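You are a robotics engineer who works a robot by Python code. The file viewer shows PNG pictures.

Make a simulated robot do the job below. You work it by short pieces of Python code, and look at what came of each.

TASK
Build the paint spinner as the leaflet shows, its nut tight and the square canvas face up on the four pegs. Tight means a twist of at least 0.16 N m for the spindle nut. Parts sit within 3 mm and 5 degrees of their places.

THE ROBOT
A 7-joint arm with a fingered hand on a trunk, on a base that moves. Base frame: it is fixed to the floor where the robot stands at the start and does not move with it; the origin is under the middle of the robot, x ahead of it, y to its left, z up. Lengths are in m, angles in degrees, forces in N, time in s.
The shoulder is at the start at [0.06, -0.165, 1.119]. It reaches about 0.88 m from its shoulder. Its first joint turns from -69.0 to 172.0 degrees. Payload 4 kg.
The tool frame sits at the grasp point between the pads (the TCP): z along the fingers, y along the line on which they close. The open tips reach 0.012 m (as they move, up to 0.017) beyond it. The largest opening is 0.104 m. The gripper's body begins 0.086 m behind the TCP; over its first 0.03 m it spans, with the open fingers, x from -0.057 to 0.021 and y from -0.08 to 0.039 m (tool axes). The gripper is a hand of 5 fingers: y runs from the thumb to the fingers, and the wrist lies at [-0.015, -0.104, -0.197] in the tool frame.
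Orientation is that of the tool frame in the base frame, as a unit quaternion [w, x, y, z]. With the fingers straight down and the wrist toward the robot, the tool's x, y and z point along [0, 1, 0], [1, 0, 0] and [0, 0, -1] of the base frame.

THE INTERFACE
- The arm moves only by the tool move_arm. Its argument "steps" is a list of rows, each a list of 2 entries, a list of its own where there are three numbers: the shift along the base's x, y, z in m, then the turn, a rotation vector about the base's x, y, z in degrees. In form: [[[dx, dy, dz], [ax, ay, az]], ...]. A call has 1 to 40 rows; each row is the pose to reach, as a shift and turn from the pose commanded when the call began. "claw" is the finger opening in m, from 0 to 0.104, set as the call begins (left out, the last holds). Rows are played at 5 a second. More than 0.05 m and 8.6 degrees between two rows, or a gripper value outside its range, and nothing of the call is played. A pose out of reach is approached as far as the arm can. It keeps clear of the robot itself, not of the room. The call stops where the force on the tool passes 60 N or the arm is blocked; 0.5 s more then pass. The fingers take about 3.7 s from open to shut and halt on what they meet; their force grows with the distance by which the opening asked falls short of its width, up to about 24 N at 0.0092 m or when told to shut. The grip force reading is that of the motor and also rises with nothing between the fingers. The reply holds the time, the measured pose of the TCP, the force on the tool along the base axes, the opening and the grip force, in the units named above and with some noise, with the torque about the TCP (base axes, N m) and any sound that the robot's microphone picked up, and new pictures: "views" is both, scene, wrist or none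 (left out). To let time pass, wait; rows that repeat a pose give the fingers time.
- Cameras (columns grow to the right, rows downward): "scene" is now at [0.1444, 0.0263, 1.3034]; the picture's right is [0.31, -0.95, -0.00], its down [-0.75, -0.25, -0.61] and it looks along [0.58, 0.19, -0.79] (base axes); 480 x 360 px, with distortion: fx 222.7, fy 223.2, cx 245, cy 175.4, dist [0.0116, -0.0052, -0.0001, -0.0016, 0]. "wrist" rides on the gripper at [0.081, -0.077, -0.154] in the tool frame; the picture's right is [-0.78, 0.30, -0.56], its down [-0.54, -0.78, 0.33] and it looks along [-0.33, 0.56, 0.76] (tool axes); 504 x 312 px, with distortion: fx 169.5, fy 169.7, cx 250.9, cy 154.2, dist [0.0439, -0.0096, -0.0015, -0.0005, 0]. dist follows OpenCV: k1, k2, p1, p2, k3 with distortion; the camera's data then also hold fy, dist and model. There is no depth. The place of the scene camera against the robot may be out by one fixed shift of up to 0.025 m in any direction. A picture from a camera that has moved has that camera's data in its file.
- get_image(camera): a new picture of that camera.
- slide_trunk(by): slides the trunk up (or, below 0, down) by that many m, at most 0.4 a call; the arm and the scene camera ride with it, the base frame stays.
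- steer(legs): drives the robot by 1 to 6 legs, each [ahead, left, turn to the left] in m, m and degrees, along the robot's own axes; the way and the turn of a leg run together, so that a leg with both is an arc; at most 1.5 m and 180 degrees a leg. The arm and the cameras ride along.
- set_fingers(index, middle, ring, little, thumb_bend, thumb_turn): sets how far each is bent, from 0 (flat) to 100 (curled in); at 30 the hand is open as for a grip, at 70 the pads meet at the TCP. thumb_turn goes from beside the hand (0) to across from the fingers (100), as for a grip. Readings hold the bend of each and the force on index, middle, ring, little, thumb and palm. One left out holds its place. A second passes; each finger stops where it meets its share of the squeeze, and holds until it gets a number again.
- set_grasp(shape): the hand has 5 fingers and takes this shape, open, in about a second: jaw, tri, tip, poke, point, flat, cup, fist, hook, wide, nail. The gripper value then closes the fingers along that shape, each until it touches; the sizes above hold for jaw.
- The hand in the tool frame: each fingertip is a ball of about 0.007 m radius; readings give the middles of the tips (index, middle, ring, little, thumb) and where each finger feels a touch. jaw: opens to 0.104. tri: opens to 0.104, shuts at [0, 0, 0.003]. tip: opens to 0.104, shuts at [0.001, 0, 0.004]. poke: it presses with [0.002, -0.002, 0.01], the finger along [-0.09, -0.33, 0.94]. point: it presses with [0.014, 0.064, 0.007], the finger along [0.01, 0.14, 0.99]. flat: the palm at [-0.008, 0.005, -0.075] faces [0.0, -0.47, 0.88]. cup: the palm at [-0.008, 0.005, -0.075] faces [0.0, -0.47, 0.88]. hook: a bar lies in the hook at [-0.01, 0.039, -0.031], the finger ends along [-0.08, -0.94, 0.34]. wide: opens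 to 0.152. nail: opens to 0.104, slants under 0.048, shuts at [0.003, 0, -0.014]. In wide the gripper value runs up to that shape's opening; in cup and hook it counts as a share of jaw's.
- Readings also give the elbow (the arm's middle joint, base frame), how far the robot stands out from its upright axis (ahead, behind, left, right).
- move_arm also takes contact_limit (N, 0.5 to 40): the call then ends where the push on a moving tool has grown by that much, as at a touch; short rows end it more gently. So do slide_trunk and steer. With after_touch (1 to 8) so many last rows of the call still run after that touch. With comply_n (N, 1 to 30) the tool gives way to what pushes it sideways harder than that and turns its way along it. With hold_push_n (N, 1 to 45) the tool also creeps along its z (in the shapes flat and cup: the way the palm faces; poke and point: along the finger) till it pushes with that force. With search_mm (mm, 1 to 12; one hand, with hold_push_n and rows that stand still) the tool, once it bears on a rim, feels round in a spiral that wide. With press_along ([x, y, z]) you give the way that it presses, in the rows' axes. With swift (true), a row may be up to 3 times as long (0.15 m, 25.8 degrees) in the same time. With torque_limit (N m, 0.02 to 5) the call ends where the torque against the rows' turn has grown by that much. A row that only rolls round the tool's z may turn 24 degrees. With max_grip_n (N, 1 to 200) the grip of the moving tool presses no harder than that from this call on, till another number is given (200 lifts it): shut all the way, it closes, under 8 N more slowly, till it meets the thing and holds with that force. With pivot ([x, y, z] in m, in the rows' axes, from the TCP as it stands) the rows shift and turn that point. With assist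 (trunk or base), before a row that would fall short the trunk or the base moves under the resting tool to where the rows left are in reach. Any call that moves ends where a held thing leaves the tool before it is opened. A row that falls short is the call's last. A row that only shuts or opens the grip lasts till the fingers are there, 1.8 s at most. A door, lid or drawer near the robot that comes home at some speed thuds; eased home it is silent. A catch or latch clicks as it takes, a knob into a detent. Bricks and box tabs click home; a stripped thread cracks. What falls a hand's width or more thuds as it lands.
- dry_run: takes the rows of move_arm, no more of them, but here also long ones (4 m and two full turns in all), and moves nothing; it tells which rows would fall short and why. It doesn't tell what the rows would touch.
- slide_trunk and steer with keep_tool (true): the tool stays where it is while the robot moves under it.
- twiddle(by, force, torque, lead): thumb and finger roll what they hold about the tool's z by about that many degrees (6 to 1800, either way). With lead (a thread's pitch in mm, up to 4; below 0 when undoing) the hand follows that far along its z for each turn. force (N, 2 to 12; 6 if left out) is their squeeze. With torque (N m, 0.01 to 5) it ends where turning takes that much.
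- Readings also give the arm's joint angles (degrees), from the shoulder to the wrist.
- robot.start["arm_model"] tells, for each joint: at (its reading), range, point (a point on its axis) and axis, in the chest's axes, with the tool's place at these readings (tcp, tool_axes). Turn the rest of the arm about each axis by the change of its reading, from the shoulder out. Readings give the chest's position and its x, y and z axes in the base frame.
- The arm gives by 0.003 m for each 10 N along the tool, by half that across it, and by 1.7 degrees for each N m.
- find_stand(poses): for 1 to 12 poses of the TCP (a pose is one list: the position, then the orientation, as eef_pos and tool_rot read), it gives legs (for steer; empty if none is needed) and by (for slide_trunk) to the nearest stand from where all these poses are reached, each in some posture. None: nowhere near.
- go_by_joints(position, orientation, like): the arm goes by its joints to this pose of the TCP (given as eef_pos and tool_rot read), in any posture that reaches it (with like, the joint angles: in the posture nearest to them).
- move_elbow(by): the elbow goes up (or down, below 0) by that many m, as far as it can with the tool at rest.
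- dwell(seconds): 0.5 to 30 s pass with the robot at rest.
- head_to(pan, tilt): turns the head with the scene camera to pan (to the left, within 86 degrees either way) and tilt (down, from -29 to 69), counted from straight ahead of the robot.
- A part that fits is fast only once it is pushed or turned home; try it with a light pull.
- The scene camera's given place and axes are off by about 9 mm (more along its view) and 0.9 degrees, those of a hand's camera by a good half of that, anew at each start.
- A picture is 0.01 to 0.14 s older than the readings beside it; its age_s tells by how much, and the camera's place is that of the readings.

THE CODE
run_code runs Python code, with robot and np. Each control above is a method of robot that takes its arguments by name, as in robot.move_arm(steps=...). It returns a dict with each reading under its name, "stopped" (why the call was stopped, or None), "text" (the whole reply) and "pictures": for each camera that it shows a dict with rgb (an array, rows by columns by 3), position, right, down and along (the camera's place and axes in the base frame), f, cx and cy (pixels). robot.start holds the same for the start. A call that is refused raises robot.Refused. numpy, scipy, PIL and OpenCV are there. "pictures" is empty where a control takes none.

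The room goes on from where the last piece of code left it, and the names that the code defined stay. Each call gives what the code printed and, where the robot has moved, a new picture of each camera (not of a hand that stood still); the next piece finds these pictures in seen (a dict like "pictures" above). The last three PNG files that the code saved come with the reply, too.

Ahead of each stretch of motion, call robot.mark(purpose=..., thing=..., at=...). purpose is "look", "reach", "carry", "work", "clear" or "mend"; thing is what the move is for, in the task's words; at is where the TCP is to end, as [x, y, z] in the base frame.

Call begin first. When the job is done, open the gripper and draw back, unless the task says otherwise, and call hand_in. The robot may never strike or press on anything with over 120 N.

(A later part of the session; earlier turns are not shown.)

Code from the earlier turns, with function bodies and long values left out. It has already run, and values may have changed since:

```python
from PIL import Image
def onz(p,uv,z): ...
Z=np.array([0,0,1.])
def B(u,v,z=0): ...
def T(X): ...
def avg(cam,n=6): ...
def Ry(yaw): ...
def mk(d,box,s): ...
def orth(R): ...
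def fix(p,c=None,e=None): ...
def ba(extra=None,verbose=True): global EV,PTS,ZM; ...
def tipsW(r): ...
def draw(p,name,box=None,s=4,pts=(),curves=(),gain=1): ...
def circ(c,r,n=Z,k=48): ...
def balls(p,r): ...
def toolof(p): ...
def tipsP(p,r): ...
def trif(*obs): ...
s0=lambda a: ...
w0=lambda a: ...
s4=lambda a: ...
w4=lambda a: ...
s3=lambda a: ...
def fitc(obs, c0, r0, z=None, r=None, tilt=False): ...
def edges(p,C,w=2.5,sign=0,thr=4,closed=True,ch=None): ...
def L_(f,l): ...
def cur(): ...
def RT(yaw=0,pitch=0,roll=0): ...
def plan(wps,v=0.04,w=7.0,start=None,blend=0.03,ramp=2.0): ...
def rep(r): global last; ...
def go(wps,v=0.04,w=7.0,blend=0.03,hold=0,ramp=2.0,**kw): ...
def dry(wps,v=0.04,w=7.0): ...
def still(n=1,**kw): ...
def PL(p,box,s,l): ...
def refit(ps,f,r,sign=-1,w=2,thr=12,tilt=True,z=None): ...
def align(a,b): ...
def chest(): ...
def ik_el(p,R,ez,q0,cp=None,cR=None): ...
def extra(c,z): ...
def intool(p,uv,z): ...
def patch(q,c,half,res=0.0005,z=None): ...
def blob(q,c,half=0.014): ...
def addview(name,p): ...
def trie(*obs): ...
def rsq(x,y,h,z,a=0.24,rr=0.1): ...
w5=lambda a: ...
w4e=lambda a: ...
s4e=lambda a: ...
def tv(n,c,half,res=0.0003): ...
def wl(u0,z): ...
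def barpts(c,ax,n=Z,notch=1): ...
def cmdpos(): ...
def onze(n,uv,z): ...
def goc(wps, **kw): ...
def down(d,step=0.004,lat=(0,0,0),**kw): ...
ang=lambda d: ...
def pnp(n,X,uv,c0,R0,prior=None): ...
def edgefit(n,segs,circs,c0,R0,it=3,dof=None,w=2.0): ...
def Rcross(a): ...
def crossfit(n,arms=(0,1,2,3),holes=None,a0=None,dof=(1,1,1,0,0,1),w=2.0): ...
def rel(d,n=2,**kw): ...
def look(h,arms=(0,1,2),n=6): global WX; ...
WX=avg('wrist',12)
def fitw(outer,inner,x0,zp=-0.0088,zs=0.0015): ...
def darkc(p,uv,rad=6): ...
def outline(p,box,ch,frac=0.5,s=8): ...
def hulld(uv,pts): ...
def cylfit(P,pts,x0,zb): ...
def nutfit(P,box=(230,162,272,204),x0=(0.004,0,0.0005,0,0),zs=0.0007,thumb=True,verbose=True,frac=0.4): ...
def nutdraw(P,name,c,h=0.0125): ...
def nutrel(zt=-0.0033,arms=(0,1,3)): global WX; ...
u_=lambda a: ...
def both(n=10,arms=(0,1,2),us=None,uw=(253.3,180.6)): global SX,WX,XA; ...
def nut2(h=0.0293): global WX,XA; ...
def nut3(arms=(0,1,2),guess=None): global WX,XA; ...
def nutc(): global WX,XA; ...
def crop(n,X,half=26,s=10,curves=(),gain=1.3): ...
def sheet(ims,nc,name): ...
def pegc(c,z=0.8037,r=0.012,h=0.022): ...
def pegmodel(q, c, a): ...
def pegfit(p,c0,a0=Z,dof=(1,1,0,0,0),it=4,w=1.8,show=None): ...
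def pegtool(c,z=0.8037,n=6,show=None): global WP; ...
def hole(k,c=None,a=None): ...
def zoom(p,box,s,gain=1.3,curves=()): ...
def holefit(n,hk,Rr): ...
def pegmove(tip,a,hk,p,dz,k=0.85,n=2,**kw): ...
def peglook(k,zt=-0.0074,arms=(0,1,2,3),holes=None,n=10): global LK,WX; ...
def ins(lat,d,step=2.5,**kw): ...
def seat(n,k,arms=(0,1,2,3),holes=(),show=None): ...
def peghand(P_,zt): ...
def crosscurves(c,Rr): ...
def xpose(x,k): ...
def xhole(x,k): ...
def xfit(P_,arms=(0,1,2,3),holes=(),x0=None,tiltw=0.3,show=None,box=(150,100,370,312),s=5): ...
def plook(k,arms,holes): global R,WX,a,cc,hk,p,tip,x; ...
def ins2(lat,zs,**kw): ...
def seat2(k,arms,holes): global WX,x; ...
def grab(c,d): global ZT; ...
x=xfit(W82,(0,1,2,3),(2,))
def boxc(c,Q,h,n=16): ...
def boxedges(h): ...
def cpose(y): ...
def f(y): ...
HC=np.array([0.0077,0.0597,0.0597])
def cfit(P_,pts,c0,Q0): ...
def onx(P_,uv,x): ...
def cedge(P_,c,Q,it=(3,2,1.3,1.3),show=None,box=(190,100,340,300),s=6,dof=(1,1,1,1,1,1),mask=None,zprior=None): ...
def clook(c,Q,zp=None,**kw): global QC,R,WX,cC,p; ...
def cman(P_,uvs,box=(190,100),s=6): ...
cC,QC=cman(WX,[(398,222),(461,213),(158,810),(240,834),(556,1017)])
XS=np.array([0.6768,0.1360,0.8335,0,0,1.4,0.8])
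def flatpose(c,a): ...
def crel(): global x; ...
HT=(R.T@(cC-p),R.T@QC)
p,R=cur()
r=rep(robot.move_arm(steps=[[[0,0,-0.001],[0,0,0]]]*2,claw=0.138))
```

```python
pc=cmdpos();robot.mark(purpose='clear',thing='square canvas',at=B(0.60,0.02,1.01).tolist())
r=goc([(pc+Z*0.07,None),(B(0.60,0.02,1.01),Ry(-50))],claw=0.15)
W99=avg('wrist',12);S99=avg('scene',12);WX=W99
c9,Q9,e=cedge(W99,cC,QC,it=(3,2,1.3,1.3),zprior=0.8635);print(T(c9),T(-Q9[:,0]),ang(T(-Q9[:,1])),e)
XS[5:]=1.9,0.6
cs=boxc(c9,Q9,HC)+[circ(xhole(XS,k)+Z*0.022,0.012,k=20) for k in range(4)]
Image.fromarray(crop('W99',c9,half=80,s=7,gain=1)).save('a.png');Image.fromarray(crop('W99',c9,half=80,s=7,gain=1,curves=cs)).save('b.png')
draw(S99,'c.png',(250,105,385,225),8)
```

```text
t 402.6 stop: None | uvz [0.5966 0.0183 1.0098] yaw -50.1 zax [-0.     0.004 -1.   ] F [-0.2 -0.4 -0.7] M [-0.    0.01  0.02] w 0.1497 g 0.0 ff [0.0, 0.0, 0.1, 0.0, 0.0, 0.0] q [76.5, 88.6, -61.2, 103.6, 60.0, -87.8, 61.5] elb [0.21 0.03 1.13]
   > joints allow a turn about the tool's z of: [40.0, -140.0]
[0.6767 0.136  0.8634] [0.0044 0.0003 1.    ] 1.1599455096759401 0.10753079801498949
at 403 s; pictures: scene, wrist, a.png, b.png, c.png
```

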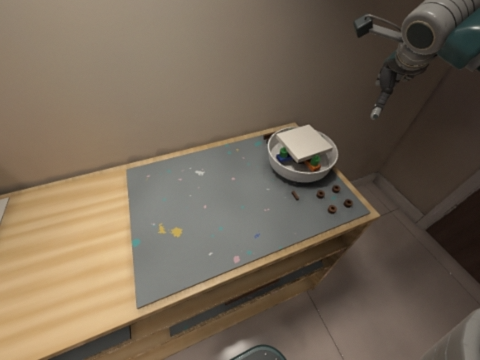

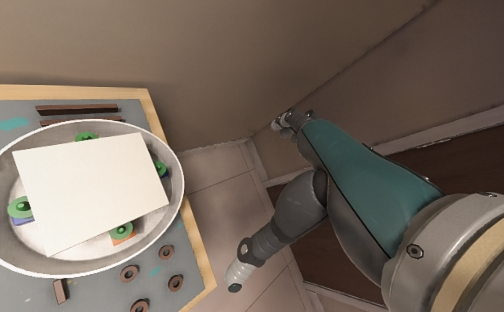

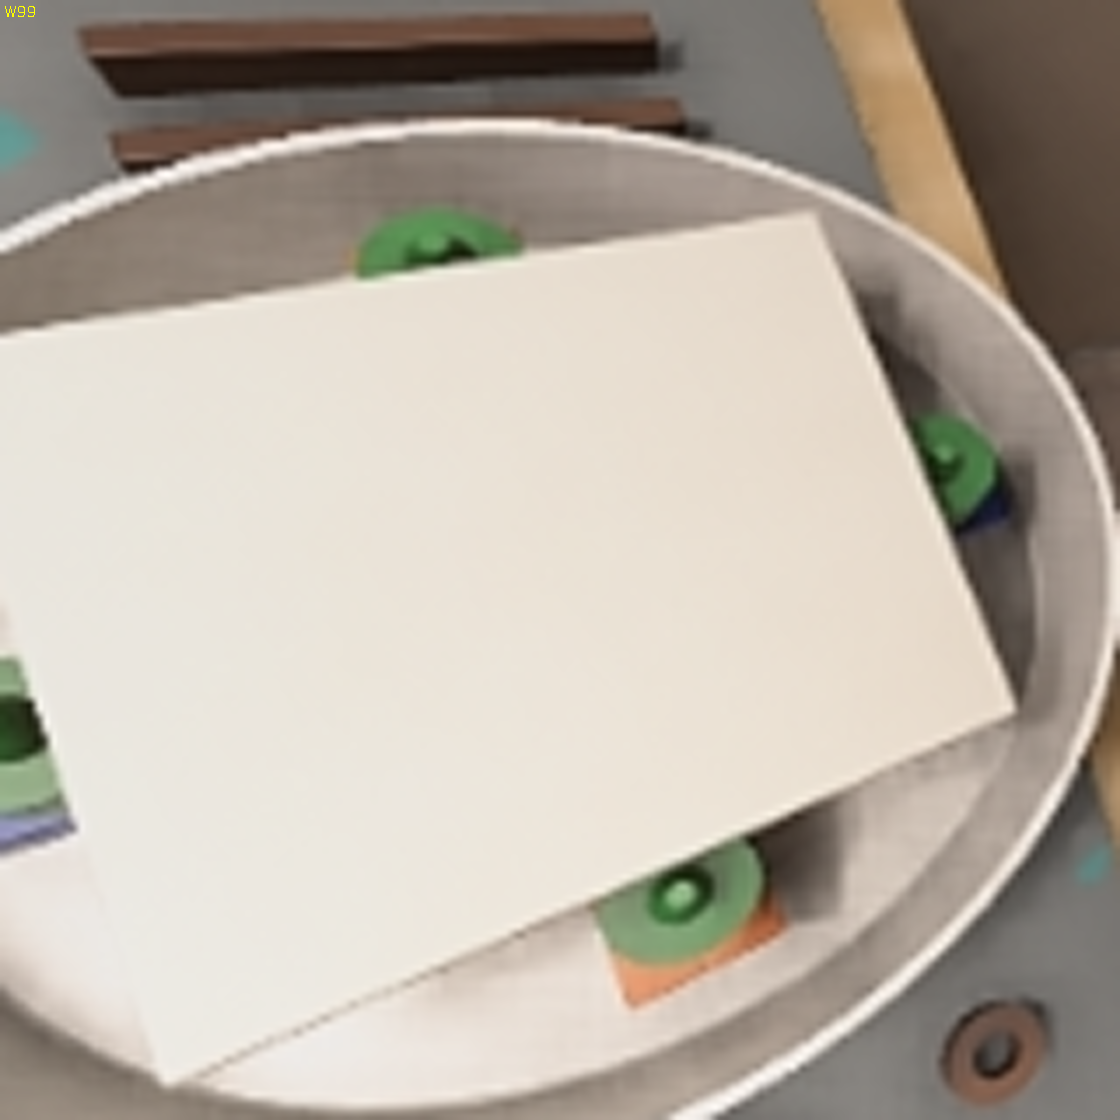

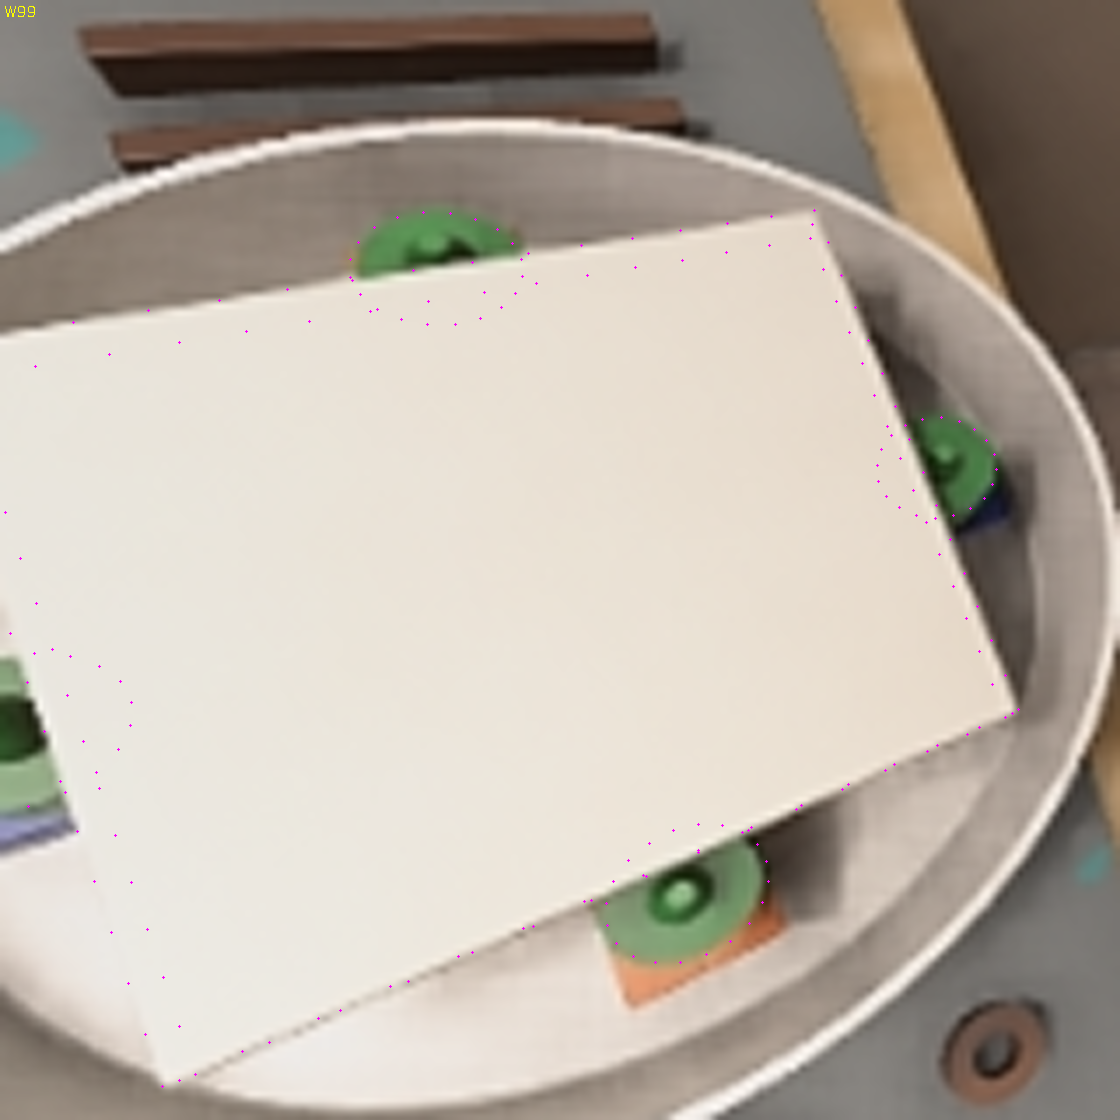

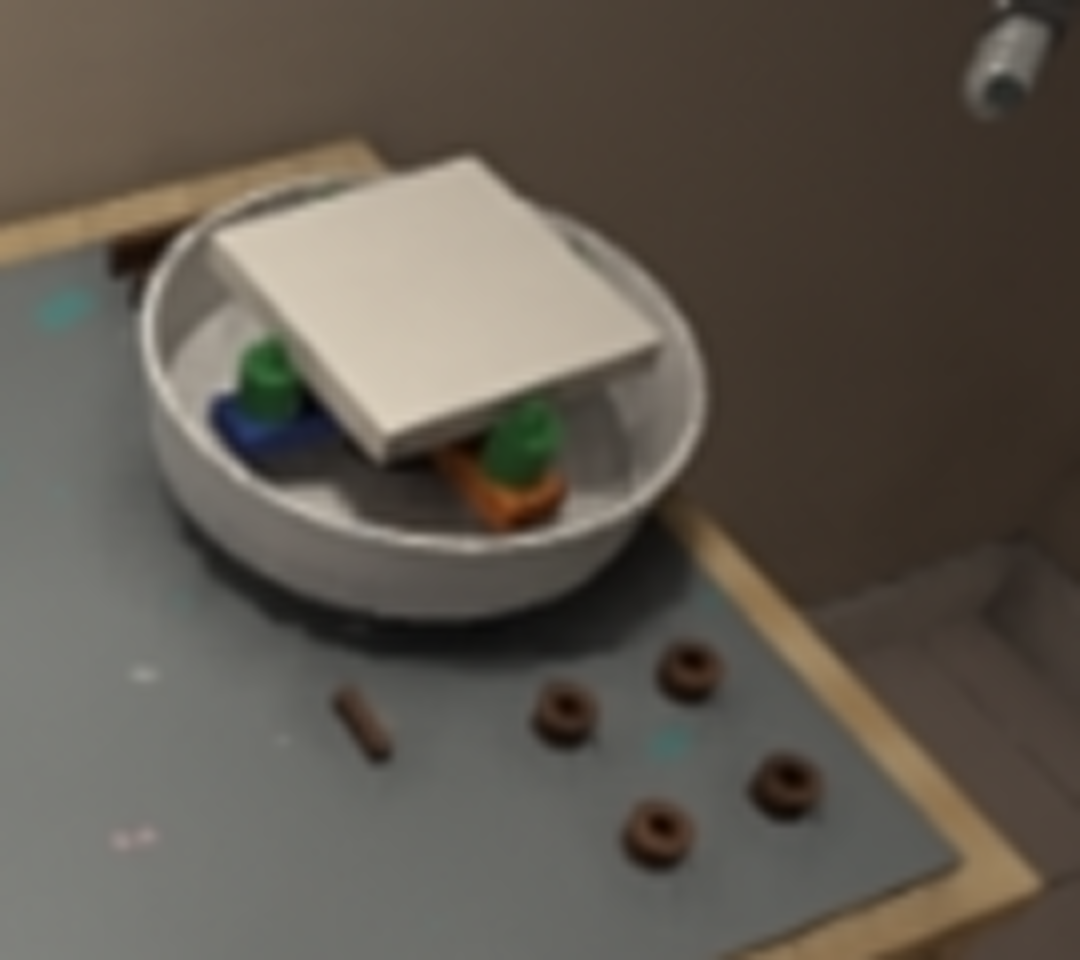

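```python
ims=[]
for n in ('W56','W61','W68','W78','W81','W87'):
    P_=globals()[n];q=fix(P_);c=B(0.6766,0.1365,0.850)
    c,_,e=edgefit(n,[],[(np.zeros(3),.0138)],c,np.eye(3),dof=np.array([1,1,0,0,0,0.]),w=2.0)
    E=edges(P_,circ(c,0.0138,k=180),1.3,0,5);X=np.array([T(onz(q,uv,0.850)-c) for uv in E]);th=np.arctan2(X[:,1],X[:,0]);rr=np.hypot(X[:,0],X[:,1]);out=[]
    for m in (10,12,16):
        A=np.stack([np.ones_like(th)]+[g(j*th) for j in (1,2,3,m) for g in (np.cos,np.sin)],1);co=np.linalg.lstsq(A,rr,rcond=None)[0];out.append((m,round(np.hypot(*co[-2:])*1e3,3),round(np.degrees(np.arctan2(co[-1],co[-2]))/m,1)))
    print(n,out);ims.append(patch(q,c,0.018,0.0001)[0])
sheet(ims,3,'a.png')
```

```text
W56 [(10, np.float64(0.282), np.float64(3.5)), (12, np.float64(0.096), np.float64(-7.8)), (16, np.float64(0.054), np.float64(10.9))]
W61 [(10, np.float64(0.109), np.float64(-9.6)), (12, np.float64(0.159), np.float64(7.5)), (16, np.float64(0.045), np.float64(-8.1))]
W68 [(10, np.float64(0.008), np.float64(-15.6)), (12, np.float64(0.181), np.float64(8.9)), (16, np.float64(0.017), np.float64(0.8))]
W78 [(10, np.float64(0.051), np.float64(15.7)), (12, np.float64(0.151), np.float64(9.2)), (16, np.float64(0.033), np.float64(4.8))]
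W81 [(10, np.float64(0.054), np.float64(6.4)), (12, np.float64(0.195), np.float64(6.5)), (16, np.float64(0.022), np.float64(-10.9))]
W87 [(10, np.float64(0.041), np.float64(8.1)), (12, np.float64(0.149), np.float64(6.0)), (16, np.float64(0.007), np.float64(-2.8))]
at 403 s; pictures: a.png
```

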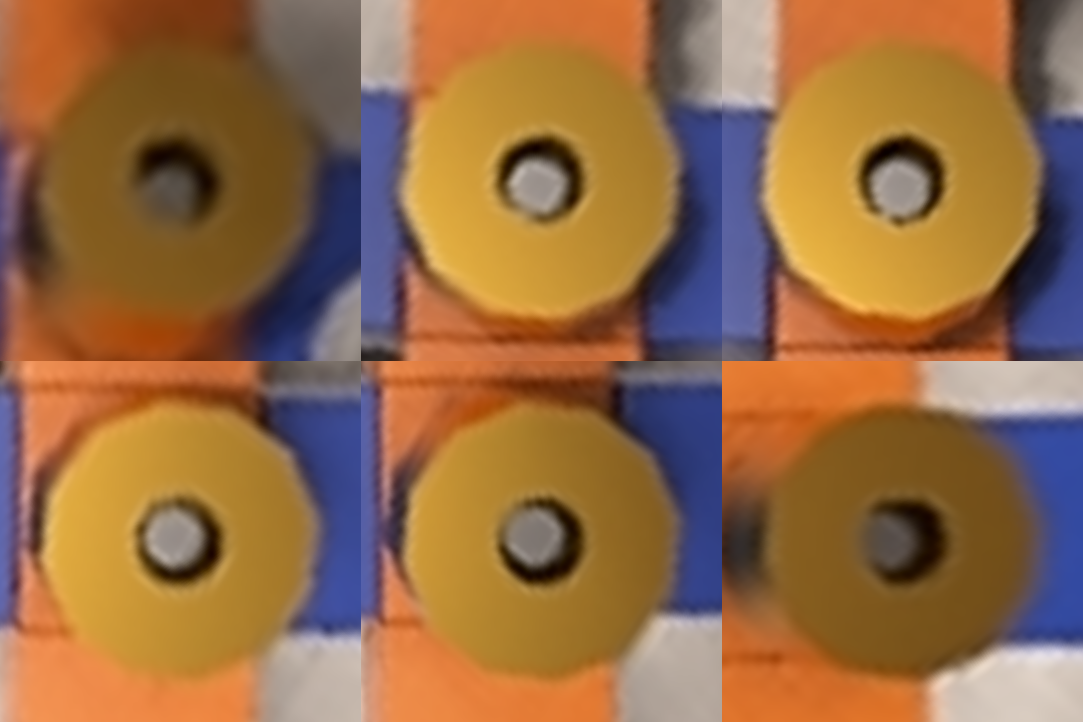

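Request:
hand_in()

```text
Handed in.
```

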